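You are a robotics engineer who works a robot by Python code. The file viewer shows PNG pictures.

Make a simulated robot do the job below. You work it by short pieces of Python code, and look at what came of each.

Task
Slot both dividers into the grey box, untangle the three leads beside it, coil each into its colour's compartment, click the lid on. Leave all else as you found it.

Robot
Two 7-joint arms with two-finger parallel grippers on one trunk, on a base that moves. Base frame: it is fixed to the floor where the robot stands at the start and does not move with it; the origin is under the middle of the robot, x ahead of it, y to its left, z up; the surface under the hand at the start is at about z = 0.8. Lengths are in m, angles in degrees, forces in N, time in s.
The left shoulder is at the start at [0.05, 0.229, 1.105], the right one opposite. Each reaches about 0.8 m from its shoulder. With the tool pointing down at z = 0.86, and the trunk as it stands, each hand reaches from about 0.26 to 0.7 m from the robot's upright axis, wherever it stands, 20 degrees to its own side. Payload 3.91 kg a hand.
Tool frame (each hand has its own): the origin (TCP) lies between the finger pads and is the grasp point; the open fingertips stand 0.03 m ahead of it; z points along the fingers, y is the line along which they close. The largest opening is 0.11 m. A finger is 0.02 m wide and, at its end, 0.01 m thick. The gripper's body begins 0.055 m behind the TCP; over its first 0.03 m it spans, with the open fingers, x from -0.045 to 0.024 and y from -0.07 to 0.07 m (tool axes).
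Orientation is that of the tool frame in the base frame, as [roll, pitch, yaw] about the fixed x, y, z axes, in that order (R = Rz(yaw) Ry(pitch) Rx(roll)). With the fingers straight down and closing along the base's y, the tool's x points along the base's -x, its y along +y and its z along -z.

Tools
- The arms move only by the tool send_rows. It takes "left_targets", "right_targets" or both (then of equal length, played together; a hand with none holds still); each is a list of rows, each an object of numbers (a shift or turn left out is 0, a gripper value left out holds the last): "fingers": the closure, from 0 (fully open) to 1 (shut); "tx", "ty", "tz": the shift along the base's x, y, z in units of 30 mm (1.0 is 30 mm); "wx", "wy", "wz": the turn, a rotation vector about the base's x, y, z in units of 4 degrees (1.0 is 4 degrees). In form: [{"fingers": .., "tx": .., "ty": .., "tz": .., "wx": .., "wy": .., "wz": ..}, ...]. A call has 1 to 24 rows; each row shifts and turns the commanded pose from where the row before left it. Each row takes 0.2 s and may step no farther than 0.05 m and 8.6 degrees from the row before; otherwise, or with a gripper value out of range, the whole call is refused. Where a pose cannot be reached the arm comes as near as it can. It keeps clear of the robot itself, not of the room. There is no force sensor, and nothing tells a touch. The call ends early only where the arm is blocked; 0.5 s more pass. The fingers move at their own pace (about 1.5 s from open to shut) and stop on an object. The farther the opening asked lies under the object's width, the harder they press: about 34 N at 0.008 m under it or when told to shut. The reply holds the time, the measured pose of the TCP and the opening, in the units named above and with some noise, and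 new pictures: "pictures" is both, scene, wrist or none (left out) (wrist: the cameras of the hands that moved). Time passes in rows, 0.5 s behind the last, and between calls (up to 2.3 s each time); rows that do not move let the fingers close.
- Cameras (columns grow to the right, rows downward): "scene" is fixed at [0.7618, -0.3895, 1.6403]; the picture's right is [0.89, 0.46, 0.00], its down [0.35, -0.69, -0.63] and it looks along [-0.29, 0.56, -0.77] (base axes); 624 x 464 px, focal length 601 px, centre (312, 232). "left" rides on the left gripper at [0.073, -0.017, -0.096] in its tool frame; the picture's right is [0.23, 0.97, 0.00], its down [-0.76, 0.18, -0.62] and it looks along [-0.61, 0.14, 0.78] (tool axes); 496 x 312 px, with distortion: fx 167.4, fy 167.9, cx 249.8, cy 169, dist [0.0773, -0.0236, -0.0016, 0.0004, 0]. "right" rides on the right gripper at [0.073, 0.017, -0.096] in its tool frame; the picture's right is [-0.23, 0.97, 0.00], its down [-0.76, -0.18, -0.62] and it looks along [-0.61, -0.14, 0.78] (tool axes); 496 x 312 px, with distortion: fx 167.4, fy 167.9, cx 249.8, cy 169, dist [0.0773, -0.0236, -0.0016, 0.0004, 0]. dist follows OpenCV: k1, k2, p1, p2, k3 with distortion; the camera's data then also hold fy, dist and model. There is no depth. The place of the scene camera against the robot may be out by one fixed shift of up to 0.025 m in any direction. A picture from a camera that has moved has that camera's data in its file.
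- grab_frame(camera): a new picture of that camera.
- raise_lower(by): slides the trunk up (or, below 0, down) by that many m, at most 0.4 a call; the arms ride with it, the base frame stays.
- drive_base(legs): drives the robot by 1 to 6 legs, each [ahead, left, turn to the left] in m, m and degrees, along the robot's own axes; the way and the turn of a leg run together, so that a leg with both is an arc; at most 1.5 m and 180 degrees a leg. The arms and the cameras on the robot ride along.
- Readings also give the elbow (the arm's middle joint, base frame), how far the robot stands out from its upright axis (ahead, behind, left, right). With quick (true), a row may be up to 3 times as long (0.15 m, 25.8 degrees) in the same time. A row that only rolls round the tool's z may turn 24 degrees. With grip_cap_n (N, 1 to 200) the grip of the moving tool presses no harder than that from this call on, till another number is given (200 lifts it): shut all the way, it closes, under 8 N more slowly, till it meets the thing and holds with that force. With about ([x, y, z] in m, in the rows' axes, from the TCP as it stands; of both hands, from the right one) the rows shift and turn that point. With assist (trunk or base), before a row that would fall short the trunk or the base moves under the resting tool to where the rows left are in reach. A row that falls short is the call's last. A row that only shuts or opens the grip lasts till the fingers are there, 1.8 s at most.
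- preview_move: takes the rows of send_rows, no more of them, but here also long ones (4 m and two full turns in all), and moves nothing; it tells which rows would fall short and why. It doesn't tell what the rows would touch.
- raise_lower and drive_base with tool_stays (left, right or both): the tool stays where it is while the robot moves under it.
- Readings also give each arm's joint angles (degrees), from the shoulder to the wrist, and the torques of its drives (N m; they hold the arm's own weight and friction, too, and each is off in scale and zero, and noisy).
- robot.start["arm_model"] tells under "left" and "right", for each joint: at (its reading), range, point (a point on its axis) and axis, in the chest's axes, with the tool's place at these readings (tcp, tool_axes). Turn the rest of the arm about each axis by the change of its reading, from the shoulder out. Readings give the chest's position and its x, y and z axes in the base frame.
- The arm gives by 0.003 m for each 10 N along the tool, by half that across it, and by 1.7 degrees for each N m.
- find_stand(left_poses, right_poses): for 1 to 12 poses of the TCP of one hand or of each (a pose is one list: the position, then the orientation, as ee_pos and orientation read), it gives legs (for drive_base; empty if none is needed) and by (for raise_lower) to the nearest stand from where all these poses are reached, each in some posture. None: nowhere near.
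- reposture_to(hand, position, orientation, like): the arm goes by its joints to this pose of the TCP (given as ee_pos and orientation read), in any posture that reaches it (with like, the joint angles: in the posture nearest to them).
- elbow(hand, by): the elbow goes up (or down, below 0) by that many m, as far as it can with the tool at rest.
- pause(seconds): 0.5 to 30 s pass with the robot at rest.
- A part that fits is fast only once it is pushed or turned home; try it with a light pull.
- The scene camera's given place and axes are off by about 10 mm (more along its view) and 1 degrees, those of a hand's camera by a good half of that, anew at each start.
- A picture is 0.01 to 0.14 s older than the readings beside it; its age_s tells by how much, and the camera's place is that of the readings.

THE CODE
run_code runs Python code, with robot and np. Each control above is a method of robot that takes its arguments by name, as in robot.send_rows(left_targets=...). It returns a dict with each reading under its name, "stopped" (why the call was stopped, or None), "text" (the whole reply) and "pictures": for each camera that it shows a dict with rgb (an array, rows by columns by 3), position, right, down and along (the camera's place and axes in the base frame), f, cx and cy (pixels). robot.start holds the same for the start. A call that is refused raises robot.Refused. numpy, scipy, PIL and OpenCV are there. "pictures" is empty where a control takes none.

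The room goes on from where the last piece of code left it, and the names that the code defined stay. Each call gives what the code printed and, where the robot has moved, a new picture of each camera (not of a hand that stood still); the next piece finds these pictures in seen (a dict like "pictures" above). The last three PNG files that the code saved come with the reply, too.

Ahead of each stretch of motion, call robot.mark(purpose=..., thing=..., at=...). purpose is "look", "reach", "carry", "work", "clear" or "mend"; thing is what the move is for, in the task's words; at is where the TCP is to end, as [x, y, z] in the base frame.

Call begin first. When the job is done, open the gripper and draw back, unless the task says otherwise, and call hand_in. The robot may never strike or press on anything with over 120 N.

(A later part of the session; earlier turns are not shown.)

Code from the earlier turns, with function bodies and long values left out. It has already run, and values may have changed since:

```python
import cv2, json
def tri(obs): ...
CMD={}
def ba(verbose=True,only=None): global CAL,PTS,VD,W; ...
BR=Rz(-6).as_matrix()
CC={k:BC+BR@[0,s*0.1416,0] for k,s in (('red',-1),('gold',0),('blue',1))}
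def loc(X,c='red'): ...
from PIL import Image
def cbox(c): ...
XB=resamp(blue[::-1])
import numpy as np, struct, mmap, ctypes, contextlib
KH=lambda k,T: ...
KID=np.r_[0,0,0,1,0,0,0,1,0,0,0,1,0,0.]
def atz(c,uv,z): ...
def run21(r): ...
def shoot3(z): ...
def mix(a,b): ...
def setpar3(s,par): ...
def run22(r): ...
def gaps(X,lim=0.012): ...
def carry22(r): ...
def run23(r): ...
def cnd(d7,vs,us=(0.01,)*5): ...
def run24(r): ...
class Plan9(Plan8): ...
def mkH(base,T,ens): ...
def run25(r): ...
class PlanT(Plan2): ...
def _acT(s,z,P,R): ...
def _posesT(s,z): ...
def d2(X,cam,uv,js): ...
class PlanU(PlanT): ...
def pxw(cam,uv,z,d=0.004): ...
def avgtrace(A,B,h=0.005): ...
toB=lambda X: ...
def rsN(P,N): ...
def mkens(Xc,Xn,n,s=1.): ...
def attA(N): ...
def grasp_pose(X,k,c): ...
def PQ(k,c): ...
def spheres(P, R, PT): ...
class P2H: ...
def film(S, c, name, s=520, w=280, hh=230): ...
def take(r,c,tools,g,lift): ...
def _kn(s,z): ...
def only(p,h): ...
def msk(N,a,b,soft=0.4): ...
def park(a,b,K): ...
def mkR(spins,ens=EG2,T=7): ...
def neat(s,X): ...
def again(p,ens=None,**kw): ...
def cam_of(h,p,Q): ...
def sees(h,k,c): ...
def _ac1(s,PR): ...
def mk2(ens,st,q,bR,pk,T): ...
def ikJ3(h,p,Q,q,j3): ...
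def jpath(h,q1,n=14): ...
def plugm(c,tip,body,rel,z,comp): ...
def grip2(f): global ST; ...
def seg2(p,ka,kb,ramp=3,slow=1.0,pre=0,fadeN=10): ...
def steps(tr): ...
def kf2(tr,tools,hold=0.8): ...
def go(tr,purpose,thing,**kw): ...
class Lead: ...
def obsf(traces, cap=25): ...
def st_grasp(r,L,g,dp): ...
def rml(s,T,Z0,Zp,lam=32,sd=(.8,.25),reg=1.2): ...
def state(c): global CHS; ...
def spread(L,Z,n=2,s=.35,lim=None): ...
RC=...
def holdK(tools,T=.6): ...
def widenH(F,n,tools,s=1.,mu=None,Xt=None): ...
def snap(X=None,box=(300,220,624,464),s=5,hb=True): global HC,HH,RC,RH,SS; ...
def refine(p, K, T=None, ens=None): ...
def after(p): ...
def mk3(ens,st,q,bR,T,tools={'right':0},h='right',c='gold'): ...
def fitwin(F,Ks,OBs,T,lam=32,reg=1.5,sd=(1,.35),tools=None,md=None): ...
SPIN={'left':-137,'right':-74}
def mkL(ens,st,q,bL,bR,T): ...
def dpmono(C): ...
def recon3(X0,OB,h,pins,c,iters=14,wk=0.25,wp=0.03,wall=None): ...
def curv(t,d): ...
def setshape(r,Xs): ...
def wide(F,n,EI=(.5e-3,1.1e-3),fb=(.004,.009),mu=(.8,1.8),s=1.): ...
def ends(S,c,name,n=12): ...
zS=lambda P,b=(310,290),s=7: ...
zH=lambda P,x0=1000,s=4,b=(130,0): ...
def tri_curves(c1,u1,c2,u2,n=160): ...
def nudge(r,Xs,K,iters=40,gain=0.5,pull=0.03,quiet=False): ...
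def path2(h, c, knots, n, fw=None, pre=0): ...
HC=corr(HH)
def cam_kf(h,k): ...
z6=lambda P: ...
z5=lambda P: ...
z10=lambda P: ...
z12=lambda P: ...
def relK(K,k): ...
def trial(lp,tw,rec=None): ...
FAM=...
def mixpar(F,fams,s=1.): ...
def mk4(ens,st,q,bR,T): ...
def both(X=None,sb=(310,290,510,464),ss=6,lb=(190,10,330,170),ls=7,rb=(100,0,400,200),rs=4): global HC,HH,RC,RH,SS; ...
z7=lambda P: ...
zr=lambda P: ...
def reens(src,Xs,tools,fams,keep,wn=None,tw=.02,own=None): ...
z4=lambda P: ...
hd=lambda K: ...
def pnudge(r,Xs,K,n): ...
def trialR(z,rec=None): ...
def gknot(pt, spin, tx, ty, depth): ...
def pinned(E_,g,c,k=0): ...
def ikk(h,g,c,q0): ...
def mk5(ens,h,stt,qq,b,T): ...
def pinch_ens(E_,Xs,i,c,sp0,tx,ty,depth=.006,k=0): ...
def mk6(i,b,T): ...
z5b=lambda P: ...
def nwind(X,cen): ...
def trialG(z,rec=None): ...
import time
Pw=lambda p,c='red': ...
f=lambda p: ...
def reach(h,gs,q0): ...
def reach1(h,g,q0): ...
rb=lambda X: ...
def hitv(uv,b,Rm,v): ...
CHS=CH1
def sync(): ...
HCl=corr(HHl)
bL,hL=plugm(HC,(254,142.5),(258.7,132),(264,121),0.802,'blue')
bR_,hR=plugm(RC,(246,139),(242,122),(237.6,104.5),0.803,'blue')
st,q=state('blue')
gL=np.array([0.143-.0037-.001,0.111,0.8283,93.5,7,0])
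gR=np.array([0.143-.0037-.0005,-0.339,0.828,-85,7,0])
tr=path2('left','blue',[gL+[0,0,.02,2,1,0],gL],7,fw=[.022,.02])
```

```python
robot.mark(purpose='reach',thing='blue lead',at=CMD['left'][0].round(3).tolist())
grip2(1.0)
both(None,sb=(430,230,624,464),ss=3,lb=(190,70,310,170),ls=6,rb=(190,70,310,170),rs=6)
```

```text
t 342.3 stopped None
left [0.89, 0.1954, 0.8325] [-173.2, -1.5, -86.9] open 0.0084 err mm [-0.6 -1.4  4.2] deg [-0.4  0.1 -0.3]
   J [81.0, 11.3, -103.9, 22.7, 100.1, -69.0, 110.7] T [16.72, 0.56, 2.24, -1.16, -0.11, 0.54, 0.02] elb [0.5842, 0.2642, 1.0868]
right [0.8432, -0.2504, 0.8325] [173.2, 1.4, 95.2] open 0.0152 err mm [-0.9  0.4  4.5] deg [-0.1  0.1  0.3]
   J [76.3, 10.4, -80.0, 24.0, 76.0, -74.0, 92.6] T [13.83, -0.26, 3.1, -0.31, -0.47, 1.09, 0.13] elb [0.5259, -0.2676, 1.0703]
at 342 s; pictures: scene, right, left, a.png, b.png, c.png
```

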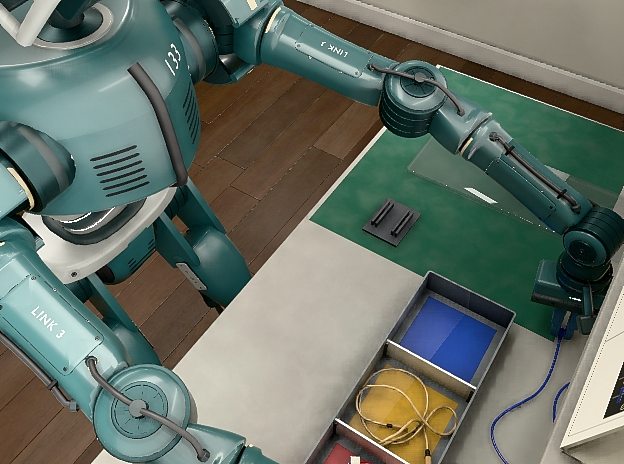

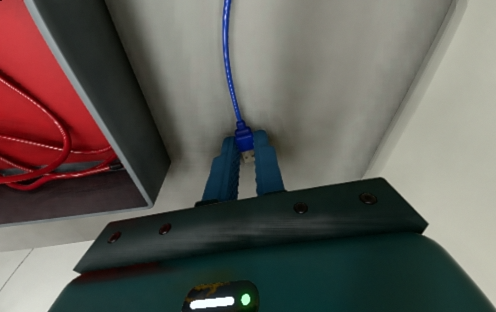

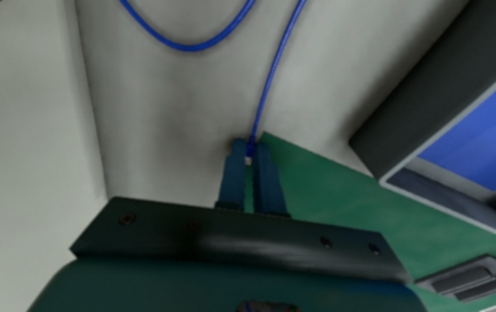

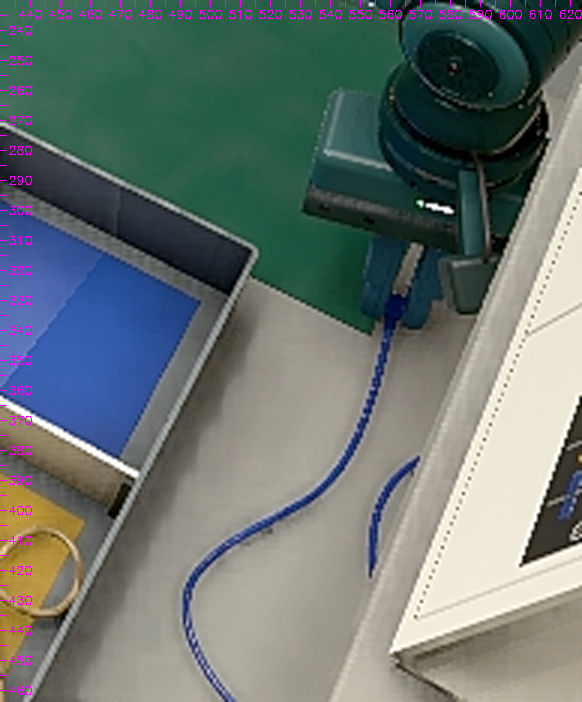

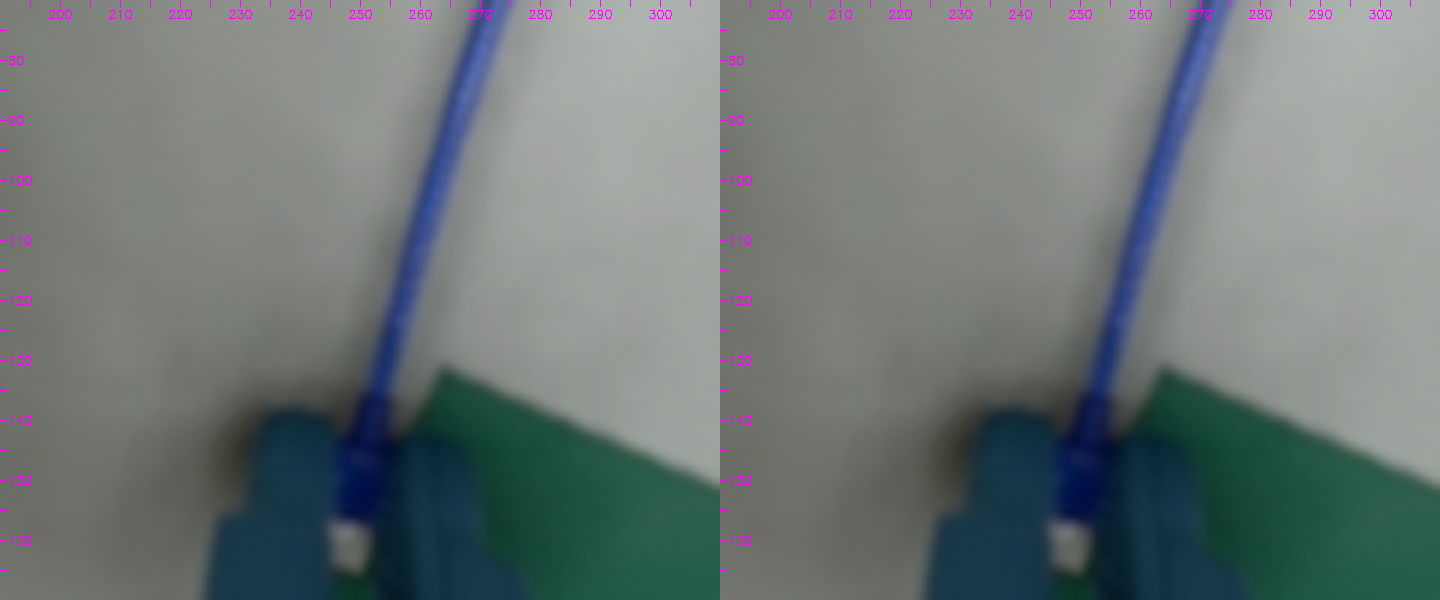

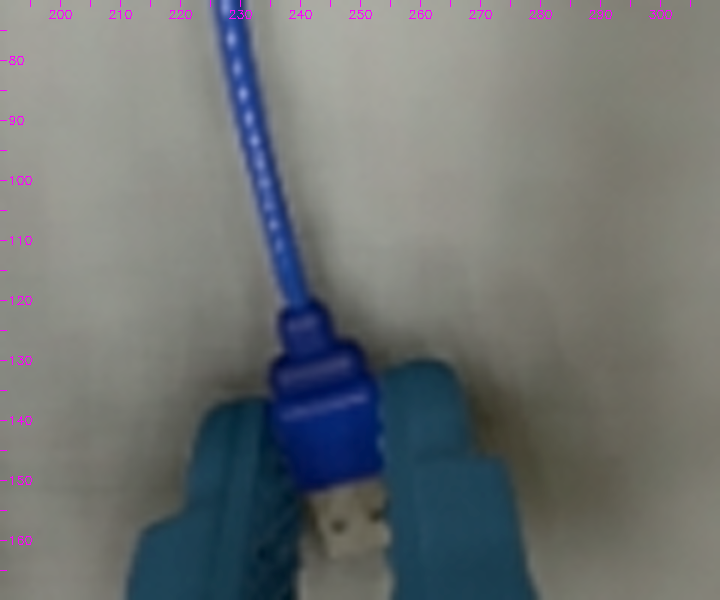

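```python
FAM.update(wire=[.22e-3,.017,.002,1e-3,.03],wire2=[.45e-3,.017,.0025,1e-3,.03],soft=[.3e-3,.009,.003,.7e-3,.02])
famsB=['wire','wire2','red','soft']*4
XB2=XB.copy(); 
# ends as now measured
eL=CC['blue']*[1,1,0]+np.array([.141,.124,.801])@BR.T; eR=CC['blue']*[1,1,0]+np.array([.147,-.361,.802])@BR.T
w=np.exp(-np.arange(42)/5.)[:,None]; XB2+=w*(eL-XB2[0])*[1,1,0]+w[::-1]*(eR-XB2[-1])*[1,1,0]
t0=time.time(); F0=mkens(XB2,XB2,16); FB=mixpar(F0,famsB); FB.par[:,8]=np.minimum(FB.par[:,8],1.1); FB.setpar(FB.par); FB.run(KH(KID,.6)); print((np.linalg.norm(FB.X-toB(XB2),axis=-1).mean(1)*1e3).round(1),time.time()-t0)
st,q=state('blue'); toolsB={'left':0,'right':1}
g={h:st[h]+[0,0,.003,0,0,0] for h in st}; lift={h:g[h]+[-.003,0,.012,0,0,0] for h in g}
EB=take(FB,'blue',toolsB,g,lift); print(time.time()-t0)
bL=[[.12,.14,.90,93,8,3],[.07,.19,1.0,92,5,8],[.03,.25,1.09,90,3,15],[.02,.29,1.14,88,0,20]]
bR=[[.12,-.325,.90,-86,8,-3],[.07,-.29,1.0,-88,5,-8],[.03,-.26,1.09,-92,3,-15],[.02,-.24,1.14,-96,0,-20]]
p1=P2H(EB,'blue',toolsB,lift,q,{'left':np.array(bL,float),'right':np.array(bR,float)},4.0,np.array([.025,.025,.02,10,8,8])); p1.sgn=1; p1.show(); print(time.time()-t0)
def film2(S,c,name,s=450,w=300):
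    rows=[]
    for m in range(S.shape[1]):
        T=[[],[]]
        for X in S[:,m]:
            L=X-cbox(c)*[1,1,0]
            a=np.full((190,w,3),255,np.uint8); b=np.full((190,w-110,3),255,np.uint8); t_=np.full((190,w,3),255,np.uint8)
            for im,f,key in ((t_,lambda p:(int(w/2-p[1]*s),int(135-p[0]*s)),L[:,2]),(a,lambda p:(int(w/2-p[1]*s),int(184-(p[2]-.8)*s)),-L[:,0])):
                cv2.rectangle(im,f((.07,.069,.8)),f((-.07,-.069,.847)),(0,0,0),1)
                for j in np.argsort(key[:-1]+key[1:]):
                    t=j/(len(L)-1); cv2.line(im,f(L[j]),f(L[j+1]),(255,255,255),5); cv2.line(im,f(L[j]),f(L[j+1]),(int(255*(1-t)),int(170*np.sin(np.pi*t)),int(255*t)),2)
                im[-1]=128; im[:,-1]=128
            T[0].append(t_); T[1].append(a)
        rows+= [np.hstack(T[0]),np.hstack(T[1])]
    Image.fromarray(np.vstack(rows)).save(name)
film2(p1.S[:,0,:4],'blue','a.png')
```

```text
[2.  1.9 2.1 1.9 1.5 2.1 1.2 1.8 1.5 2.1 2.  1.7 1.9 2.3 1.9 2.4] 0.15111660957336426
0.26212620735168457
f 14.50 arm 9.17 out [42 42 42 42 41 42 42 42 41 42 42 42 42 42 42 42] wind [-0.5 -0.5 -0.5 -0.5 -0.5 -0.5 -0.5 -0.5 -0.5 -0.5 -0.5 -0.5] turn [1. 1. 1. 1. 1. 1. 1. 1. 1. 1. 1. 1.]
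left E 0.0002 cl -0.040 qend [ 124.   41. -118.   63.   95. -103.  108.]
[[ 0.135  0.111  0.843 93.     7.    -0.   ]
 [ 0.12   0.14   0.9   93.     8.     3.   ]
 [ 0.07   0.19   1.    92.     5.     8.   ]
 [ 0.03   0.25   1.09  90.     3.    15.   ]
 [ 0.02   0.29   1.14  88.     0.    20.   ]]
right E 0.0004 cl -0.041 qend [ 123.    5. -120.   56.  116. -103.  130.]
[[  0.136  -0.339   0.843 -85.      7.      0.   ]
 [  0.12   -0.325   0.9   -86.      8.     -3.   ]
 [  0.07   -0.29    1.    -88.      5.     -8.   ]
 [  0.03   -0.26    1.09  -92.      3.    -15.   ]
 [  0.02   -0.24    1.14  -96.      0.    -20.   ]]
gap 0.211
0.624237060546875
at 342 s; pictures: a.png
```

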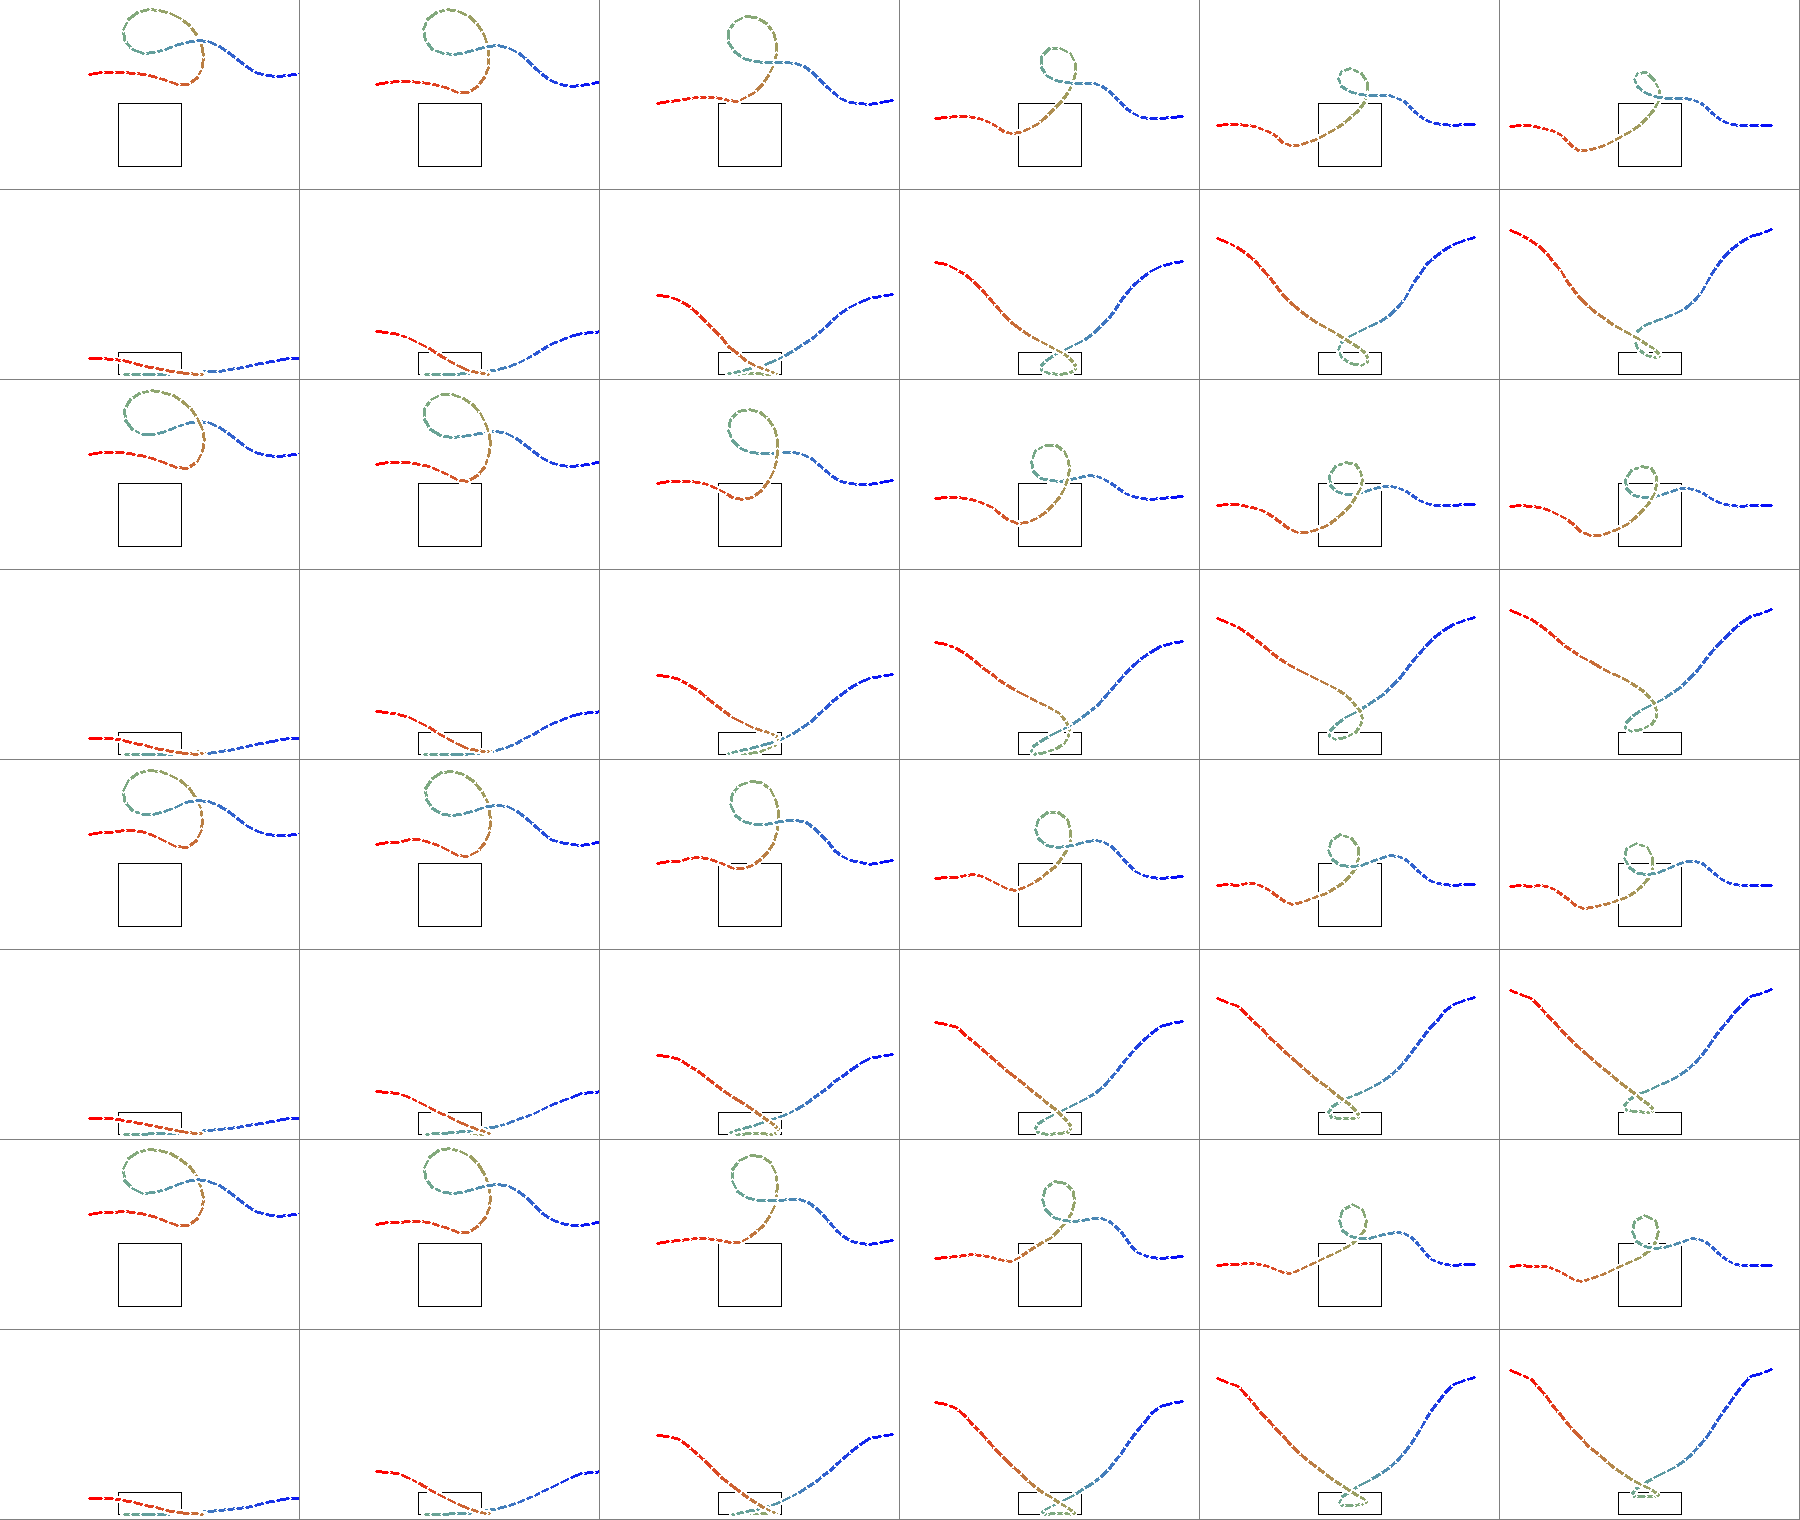

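```python
def neat2(s,X):
    X=X[...,s.wr[0]:s.wr[1]+1,:]-cbox(s.c)*[1,1,0]; t=np.diff(X,axis=-2); t/=np.linalg.norm(t,axis=-1,keepdims=True); m=(X[...,1:,:2]+X[...,:-1,:2])/2; r=np.linalg.norm(m,axis=-1)
    return (1-s.sgn*(m[...,0]*t[...,1]-m[...,1]*t[...,0])/np.maximum(r,getattr(s,'rn',0.04))).mean(-1)
P2H.neat=neat2
def mkB1(ens,st,q,bL,bR,T,a=14,b=30):
    p=P2H(ens,'blue',toolsB,st,q,{'left':np.array(bL,float),'right':np.array(bR,float)},T,np.array([.025,.025,.02,12,9,9])); p.sgn=1; p.mask=msk(41,a,b); p.wr=(a-1,b+1); p.wmin=(b-a+2)*.025/.42; p.wt=.5; p.tmin=.8; p.wneat=4; p.rn=.05; p.wn=.4; p.wlow=.05; p.dmax=.56; return p
bL=[[.10,.11,.94,93,8,3],[.04,.14,1.08,92,5,12],[0,.17,1.19,90,5,25],[-.03,.17,1.19,90,0,25],[-.08,.14,1.11,90,0,20],[-.10,.13,1.04,85,0,15]]
bR=[[.10,-.28,.94,-86,8,-3],[.04,-.20,1.08,-88,5,-12],[0,-.15,1.19,-92,5,-25],[-.03,-.14,1.19,-96,0,-25],[-.08,-.11,1.10,-96,0,-20],[-.10,-.11,1.01,-90,0,-15]]
p1=mkB1(EB,lift,q,bL,bR,8.0); p1.show(); film2(p1.S[:,0,:4],'blue','a.png')
p1.opt(170,48,2,(1,.5)); film2(p1.S[:,0,:4],'blue','b.png'); ends(p1.S[-1,0],'blue','c.png')
```

```text
f 20.10 arm 12.74 out [ 8 14  8  7  8 17  9  7  7 16 10  8  7  8 11  7] wind [ 0.5  0.2 -0.4 -0.2 -0.2 -0.2  0.1  0.3  0.2 -0.2  0.2 -0.4] turn [0.6 0.6 0.7 0.7 0.6 0.6 0.7 0.7 0.7 0.7 0.7 0.7]
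left E 0.0003 cl -0.039 qend [ 128.   44. -123.  109.  105.  -90.  146.]
[[ 0.135  0.111  0.843 93.     7.    -0.   ]
 [ 0.1    0.11   0.94  93.     8.     3.   ]
 [ 0.04   0.14   1.08  92.     5.    12.   ]
 [ 0.     0.17   1.19  90.     5.    25.   ]
 [-0.03   0.17   1.19  90.     0.    25.   ]
 [-0.08   0.14   1.11  90.     0.    20.   ]
 [-0.1    0.13   1.04  85.     0.    15.   ]]
right E 0.0153 cl -0.040 qend [ 123.   -3. -121.   84.  125.  -81.  155.]
[[  0.136  -0.339   0.843 -85.      7.      0.   ]
 [  0.1    -0.28    0.94  -86.      8.     -3.   ]
 [  0.04   -0.2     1.08  -88.      5.    -12.   ]
 [  0.     -0.15    1.19  -92.      5.    -25.   ]
 [ -0.03   -0.14    1.19  -96.      0.    -25.   ]
 [ -0.08   -0.11    1.1   -96.      0.    -20.   ]
 [ -0.1    -0.11    1.01  -90.      0.    -15.   ]]
gap -0.061
it 97 med 17.03 -> 4.40
f 3.72 arm 2.77 out [0 0 0 0 0 0 0 0 0 0 2 0 0 0 0 0] wind [1.2 1.2 1.3 1.3 1.2 1.3 1.3 1.3 1.2 1.2 1.  1.3] turn [1.  0.9 1.  1.1 0.9 1.  1.1 1.1 0.9 0.9 0.9 1. ]
left E 0.0003 cl -0.035 qend [ 109.   53. -102.  102.   64.  -75.  160.]
[[  0.135   0.111   0.843  93.      7.     -0.   ]
 [  0.009   0.122   1.014  88.     24.     -6.   ]
 [  0.029   0.094   0.987  75.     19.     16.   ]
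 [  0.037   0.146   1.207 103.     19.      7.   ]
 [  0.04    0.17    1.228  80.     14.     -9.   ]
 [  0.045   0.124   1.099  81.     31.     -6.   ]
 [  0.046   0.165   1.069 101.     39.     12.   ]]
right E 0.0006 cl -0.037 qend [ 99.  17. -90.  82.  97. -90. 133.]
[[  0.136  -0.339   0.843 -85.      7.      0.   ]
 [ -0.063  -0.295   1.018 -72.     19.    -20.   ]
 [ -0.05   -0.199   1.106 -65.     34.     21.   ]
 [  0.041  -0.191   1.23  -84.     35.     36.   ]
 [ -0.037  -0.159   1.243 -95.      9.     32.   ]
 [ -0.17   -0.199   1.079 -78.    -13.     31.   ]
 [ -0.029  -0.151   1.022 -74.      3.      2.   ]]
gap 0.076
at 342 s; pictures: a.png, b.png, c.png
```

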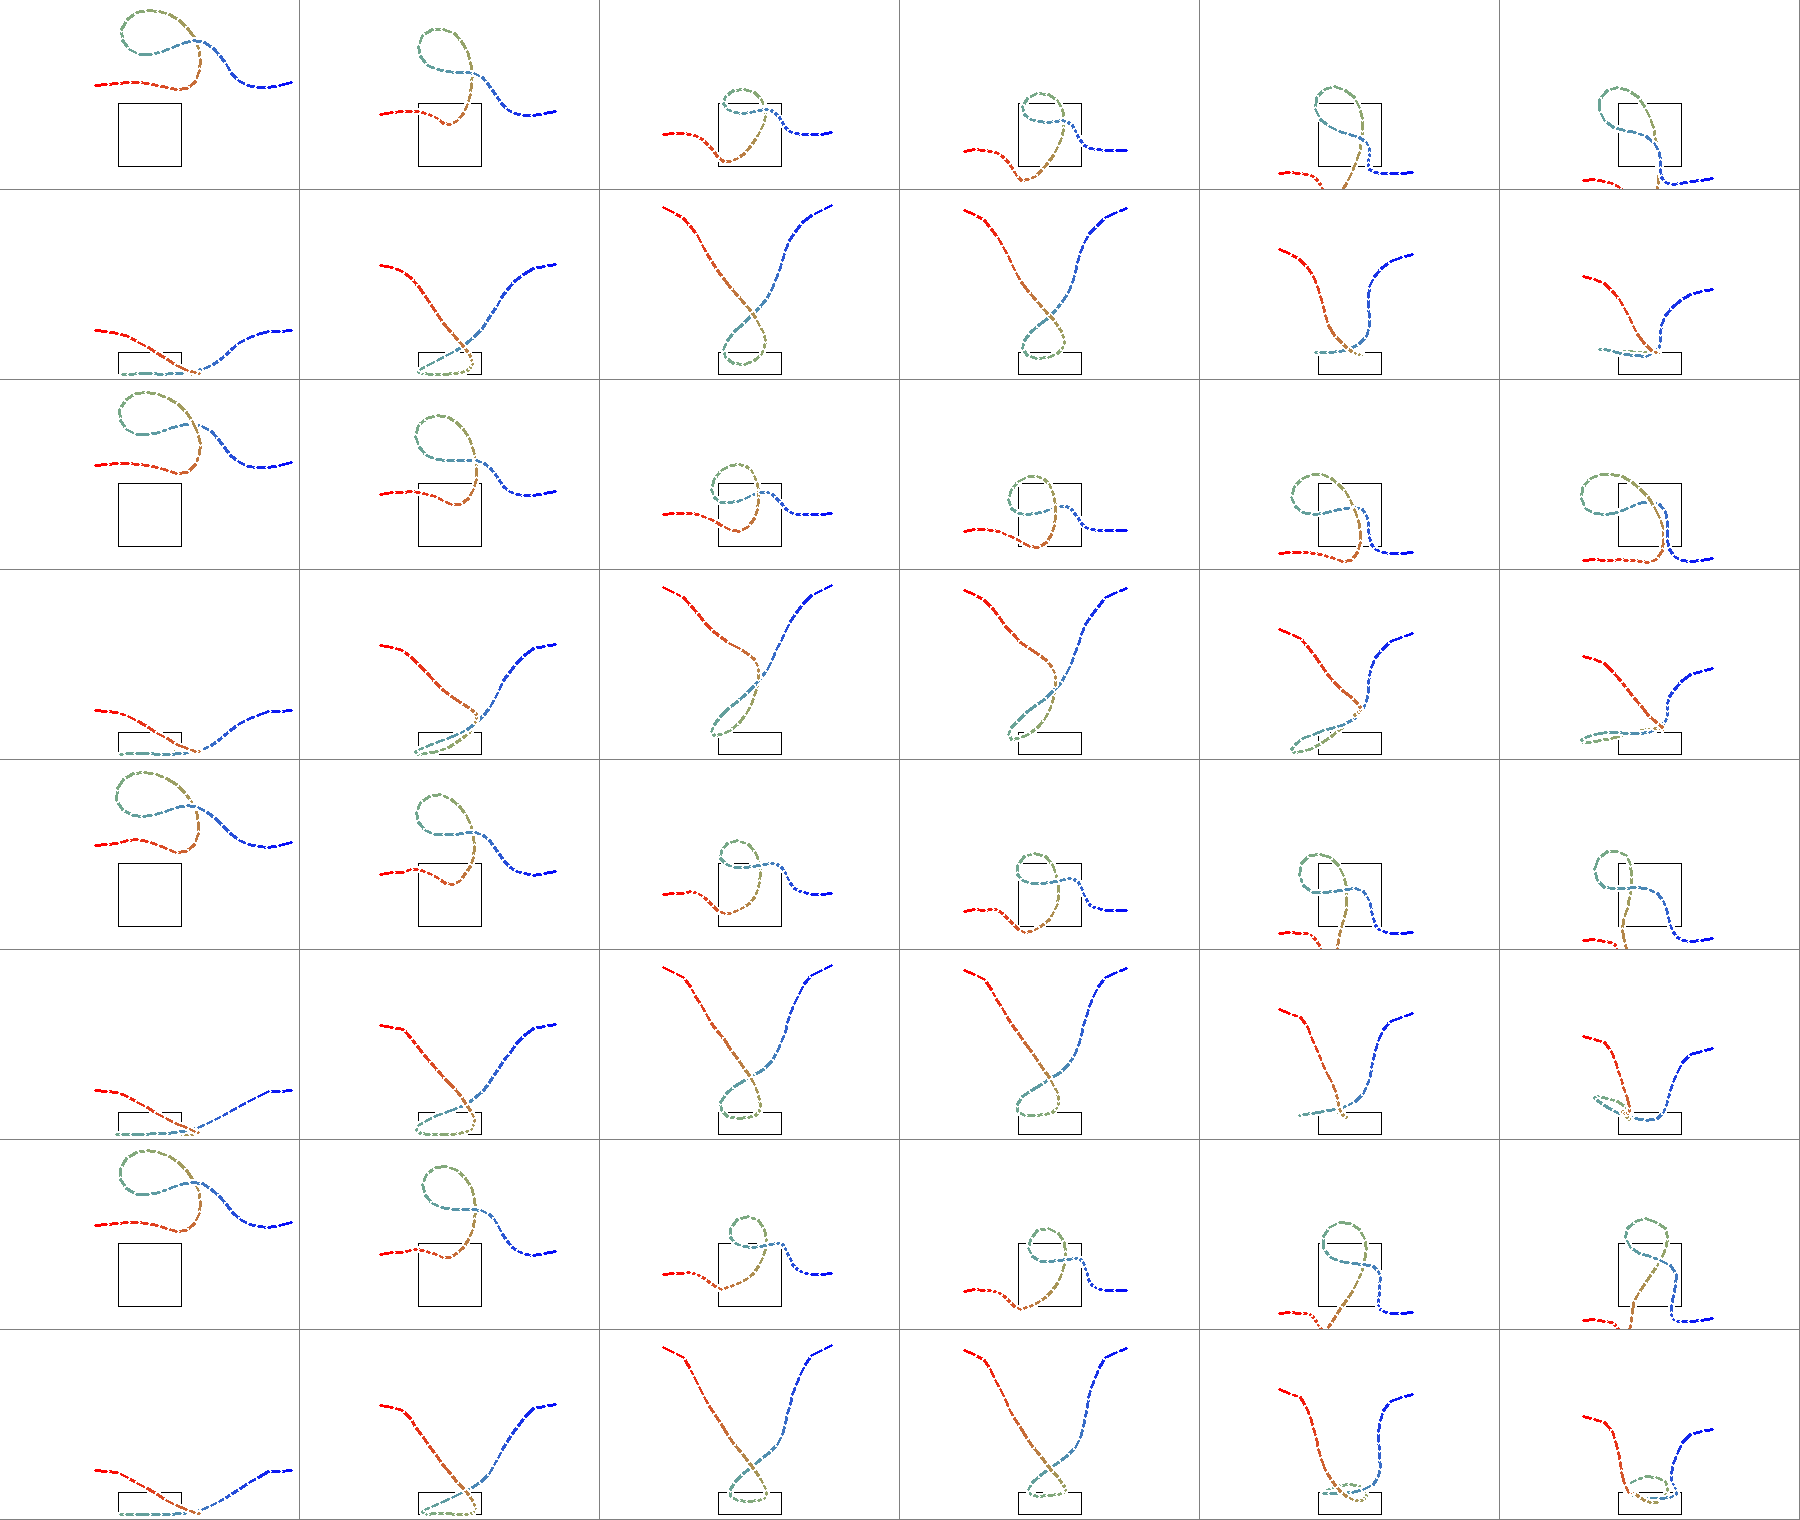

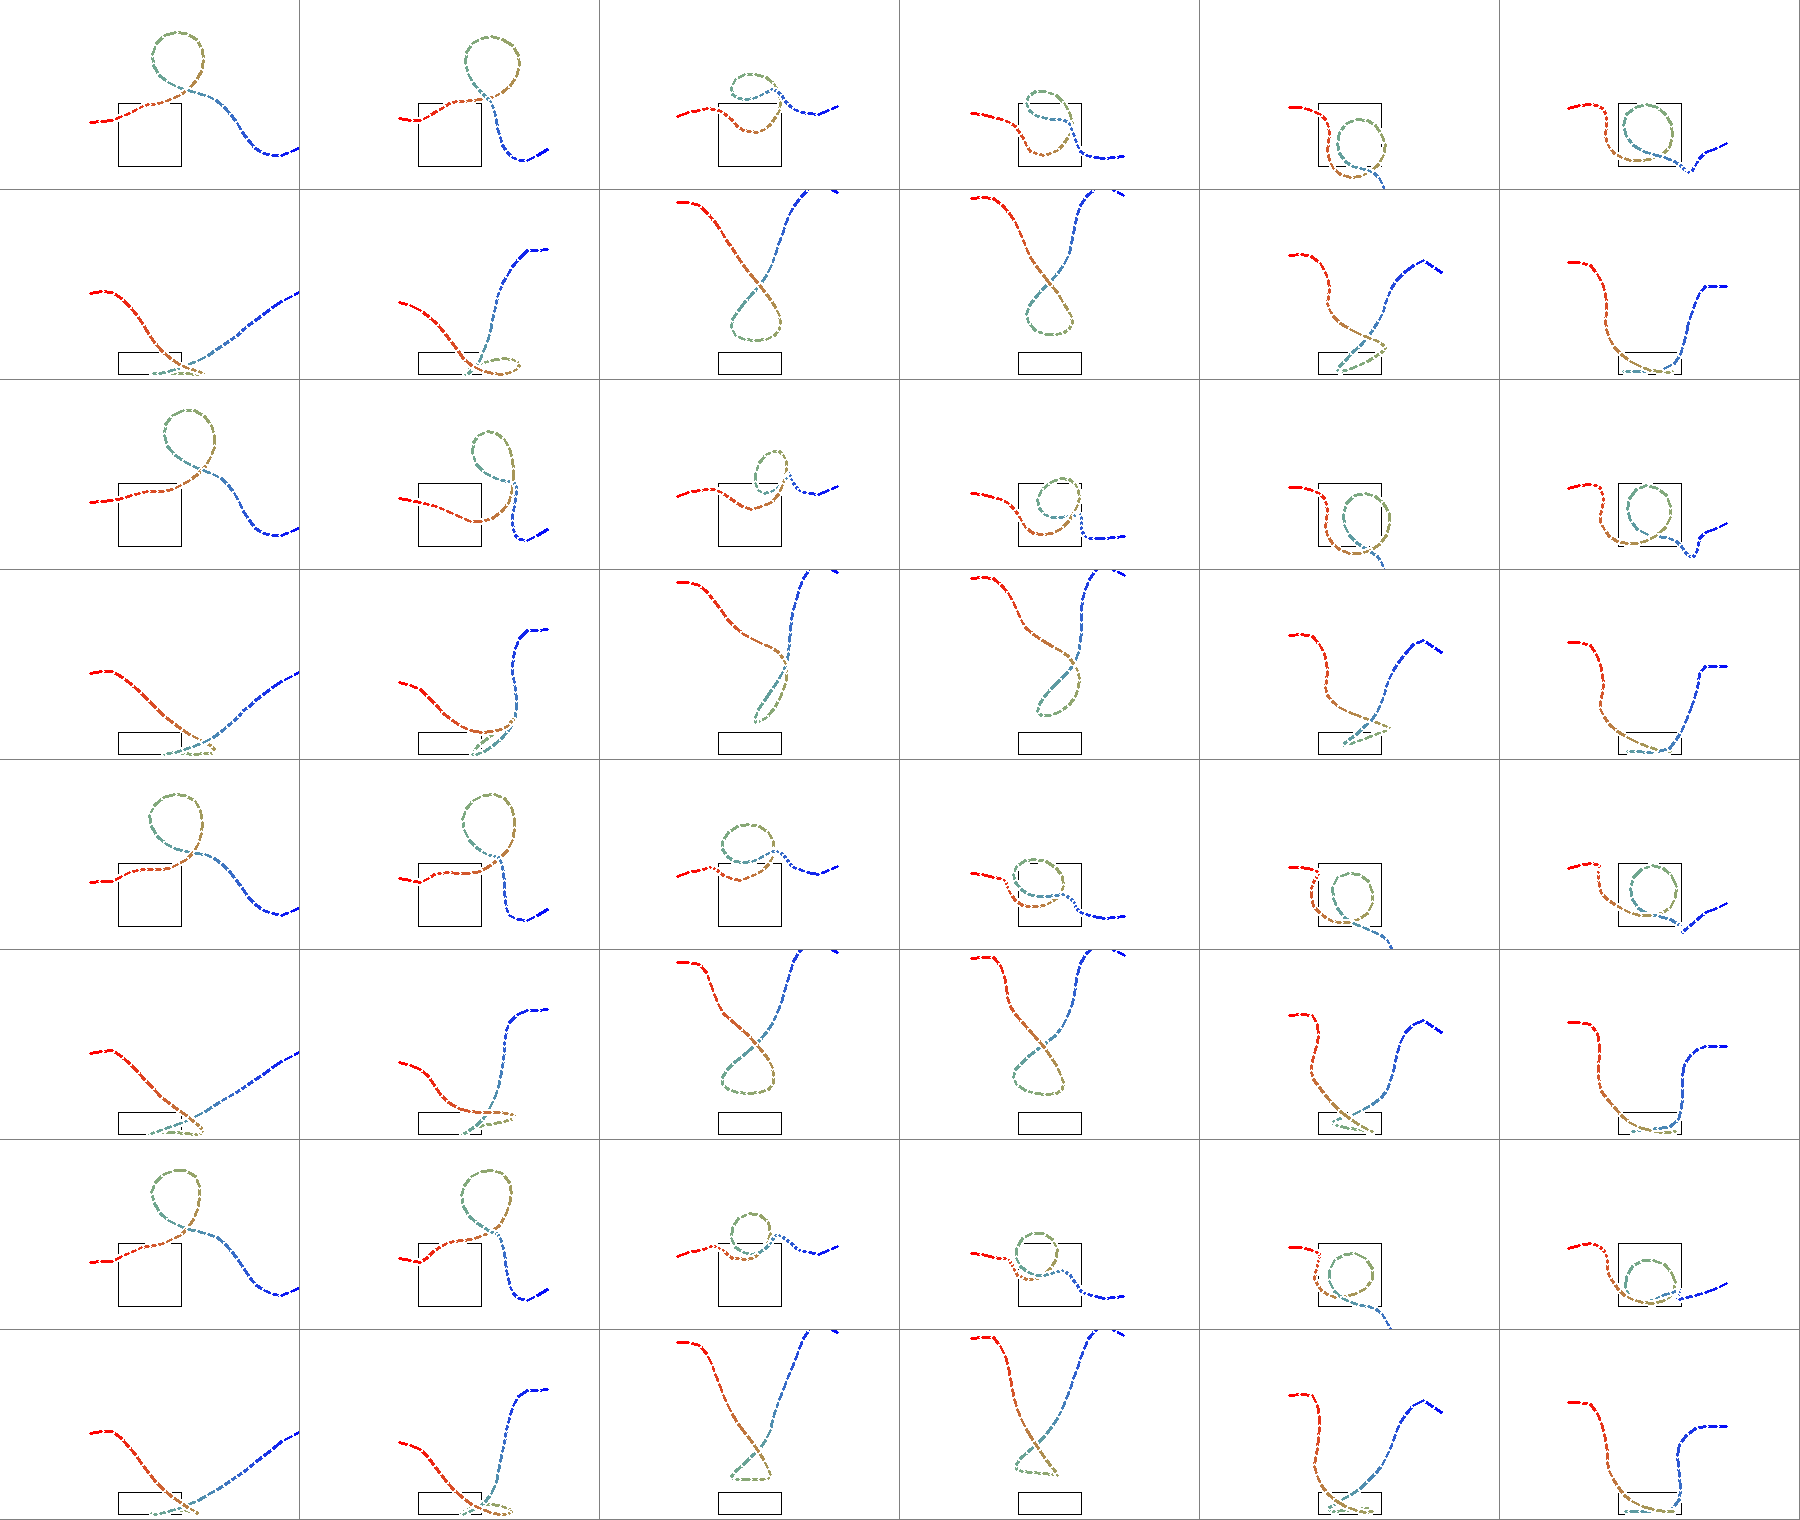

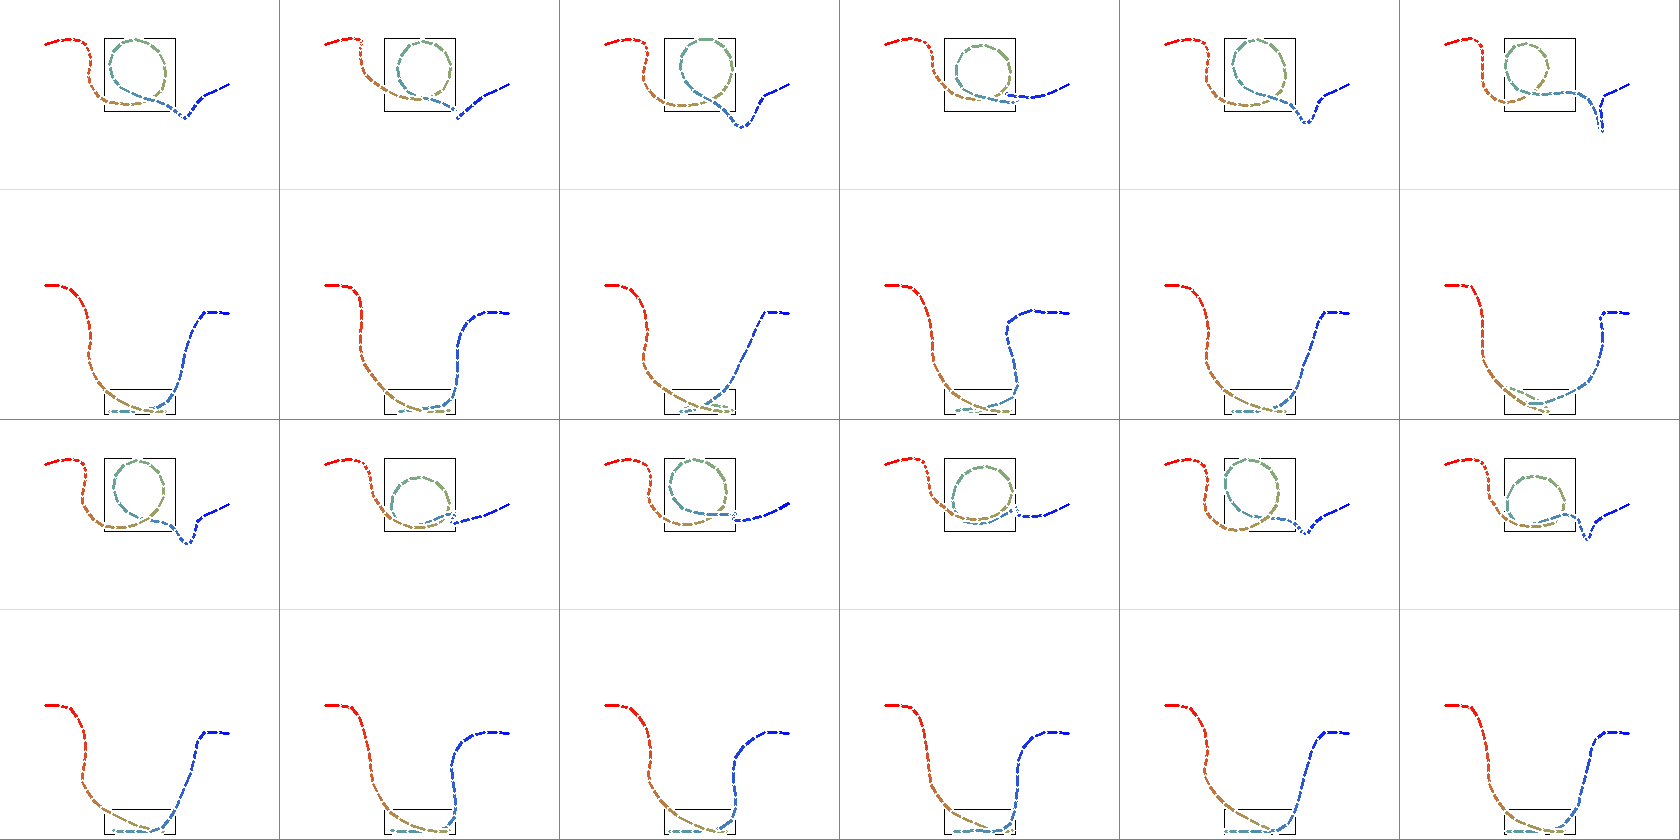

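```python
bL=[[.085,.118,.94,91,13,0],[.042,.132,1.08,90,18,2],[.032,.16,1.215,90,17,-2]]
bR=[[.06,-.305,.96,-80,15,0],[-.01,-.23,1.10,-78,24,17],[-.005,-.175,1.23,-86,23,31]]
pa=mkB1(EB,lift,q,bL,bR,4.6); pa.show(); print([ (h,pa.dbg[h][2][0].round(3),abs(pa.dbg[h][0][0]).max(0).round()) for h in bL and ('left','right')])
Ea=after(pa); sa,qa=pa.end(); film2(pa.S[:,0,:4],'blue','a.png')
bL=[[.035,.16,1.19,84,18,-6],[.04,.135,1.11,82,28,-5],[.04,.155,1.06,95,35,8]]
bR=[[-.08,-.17,1.20,-90,5,31],[-.15,-.19,1.08,-80,-10,28],[-.04,-.155,1.02,-74,2,4]]
pb=mkB1(Ea,sa,qa,bL,bR,4.4); pb.ws=2; pb.opt(70,48,2,(.7,.4)); film2(pb.S[:,0,:4],'blue','b.png'); ends(pb.S[-1,0],'blue','c.png')
```

```text
f 12.20 arm 4.63 out [17 17 17 17 17 17 17 17 17 17 17 17 17 17 17 17] wind [ 0.2 -0.   0.1  0.1  0.2  0.2  0.1 -0.   0.2  0.   0.1  0.2] turn [0.8 0.7 0.8 0.9 0.8 0.8 0.8 0.8 0.8 0.7 0.9 0.9]
left E 0.0001 cl -0.039 qend [122.  41. -95.  69. 101. -97. 125.]
[[ 0.135  0.111  0.843 93.     7.    -0.   ]
 [ 0.085  0.118  0.94  91.    13.     0.   ]
 [ 0.042  0.132  1.08  90.    18.     2.   ]
 [ 0.032  0.16   1.215 90.    17.    -2.   ]]
right E 0.0001 cl -0.040 qend [103.  28. -63.  86.  94. -85. 142.]
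[[  0.136  -0.339   0.843 -85.      7.      0.   ]
 [  0.06   -0.305   0.96  -80.     15.      0.   ]
 [ -0.01   -0.23    1.1   -78.     24.     17.   ]
 [ -0.005  -0.175   1.23  -86.     23.     31.   ]]
gap 0.172
[('left', array([-0.039, -0.033, -0.023, -0.014, -0.012, -0.008,  0.001,  0.011,  0.015,  0.007,  0.002,  0.005,  0.006,  0.012,  0.017,  0.025,  0.032,  0.038,  0.043,  0.047,  0.051,  0.053,  0.054]), array([122.,  44., 104.,  85., 101.,  97., 137.])), ('right', array([-0.04 , -0.032, -0.018, -0.002,  0.007,  0.016,  0.03 ,  0.036,  0.035,  0.036,  0.035,  0.043,  0.052,  0.061,  0.072,  0.08 ,  0.085,  0.088,  0.09 ,  0.09 ,  0.089,  0.089,  0.089]), array([103.,  39.,  82., 101.,  94.,  86., 142.]))]
it 71 med 2.57 -> 1.65
f 1.45 arm 0.34 out [5 0 0 0 0 0 0 0 0 0 0 0 0 7 0 0] wind [1.1 1.2 1.2 1.3 1.1 0.7 1.2 1.2 1.2 1.1 1.2 1.2] turn [0.9 1.  1.  1.  0.9 1.  1.  1.  1.  0.9 0.8 1.1]
left E 0.0001 cl 0.013 qend [ 81.  43. -83.  96.  37. -68. 159.]
[[ 0.032  0.16   1.215 90.    17.    -2.   ]
 [ 0.017  0.2    1.211 67.    23.     8.   ]
 [ 0.062  0.047  1.095 65.    56.    -6.   ]
 [ 0.104  0.093  0.991 92.    50.     6.   ]]
right E 0.0001 cl 0.066 qend [ 97.  19. -95.  82. 100. -85. 139.]
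[[ -0.005  -0.175   1.23  -86.     23.     31.   ]
 [ -0.046  -0.147   1.262 -95.     -4.     31.   ]
 [ -0.16   -0.123   1.062 -81.    -16.     20.   ]
 [ -0.029  -0.163   0.988 -82.     -1.      5.   ]]
gap 0.016
at 342 s; pictures: a.png, b.png, c.png
```

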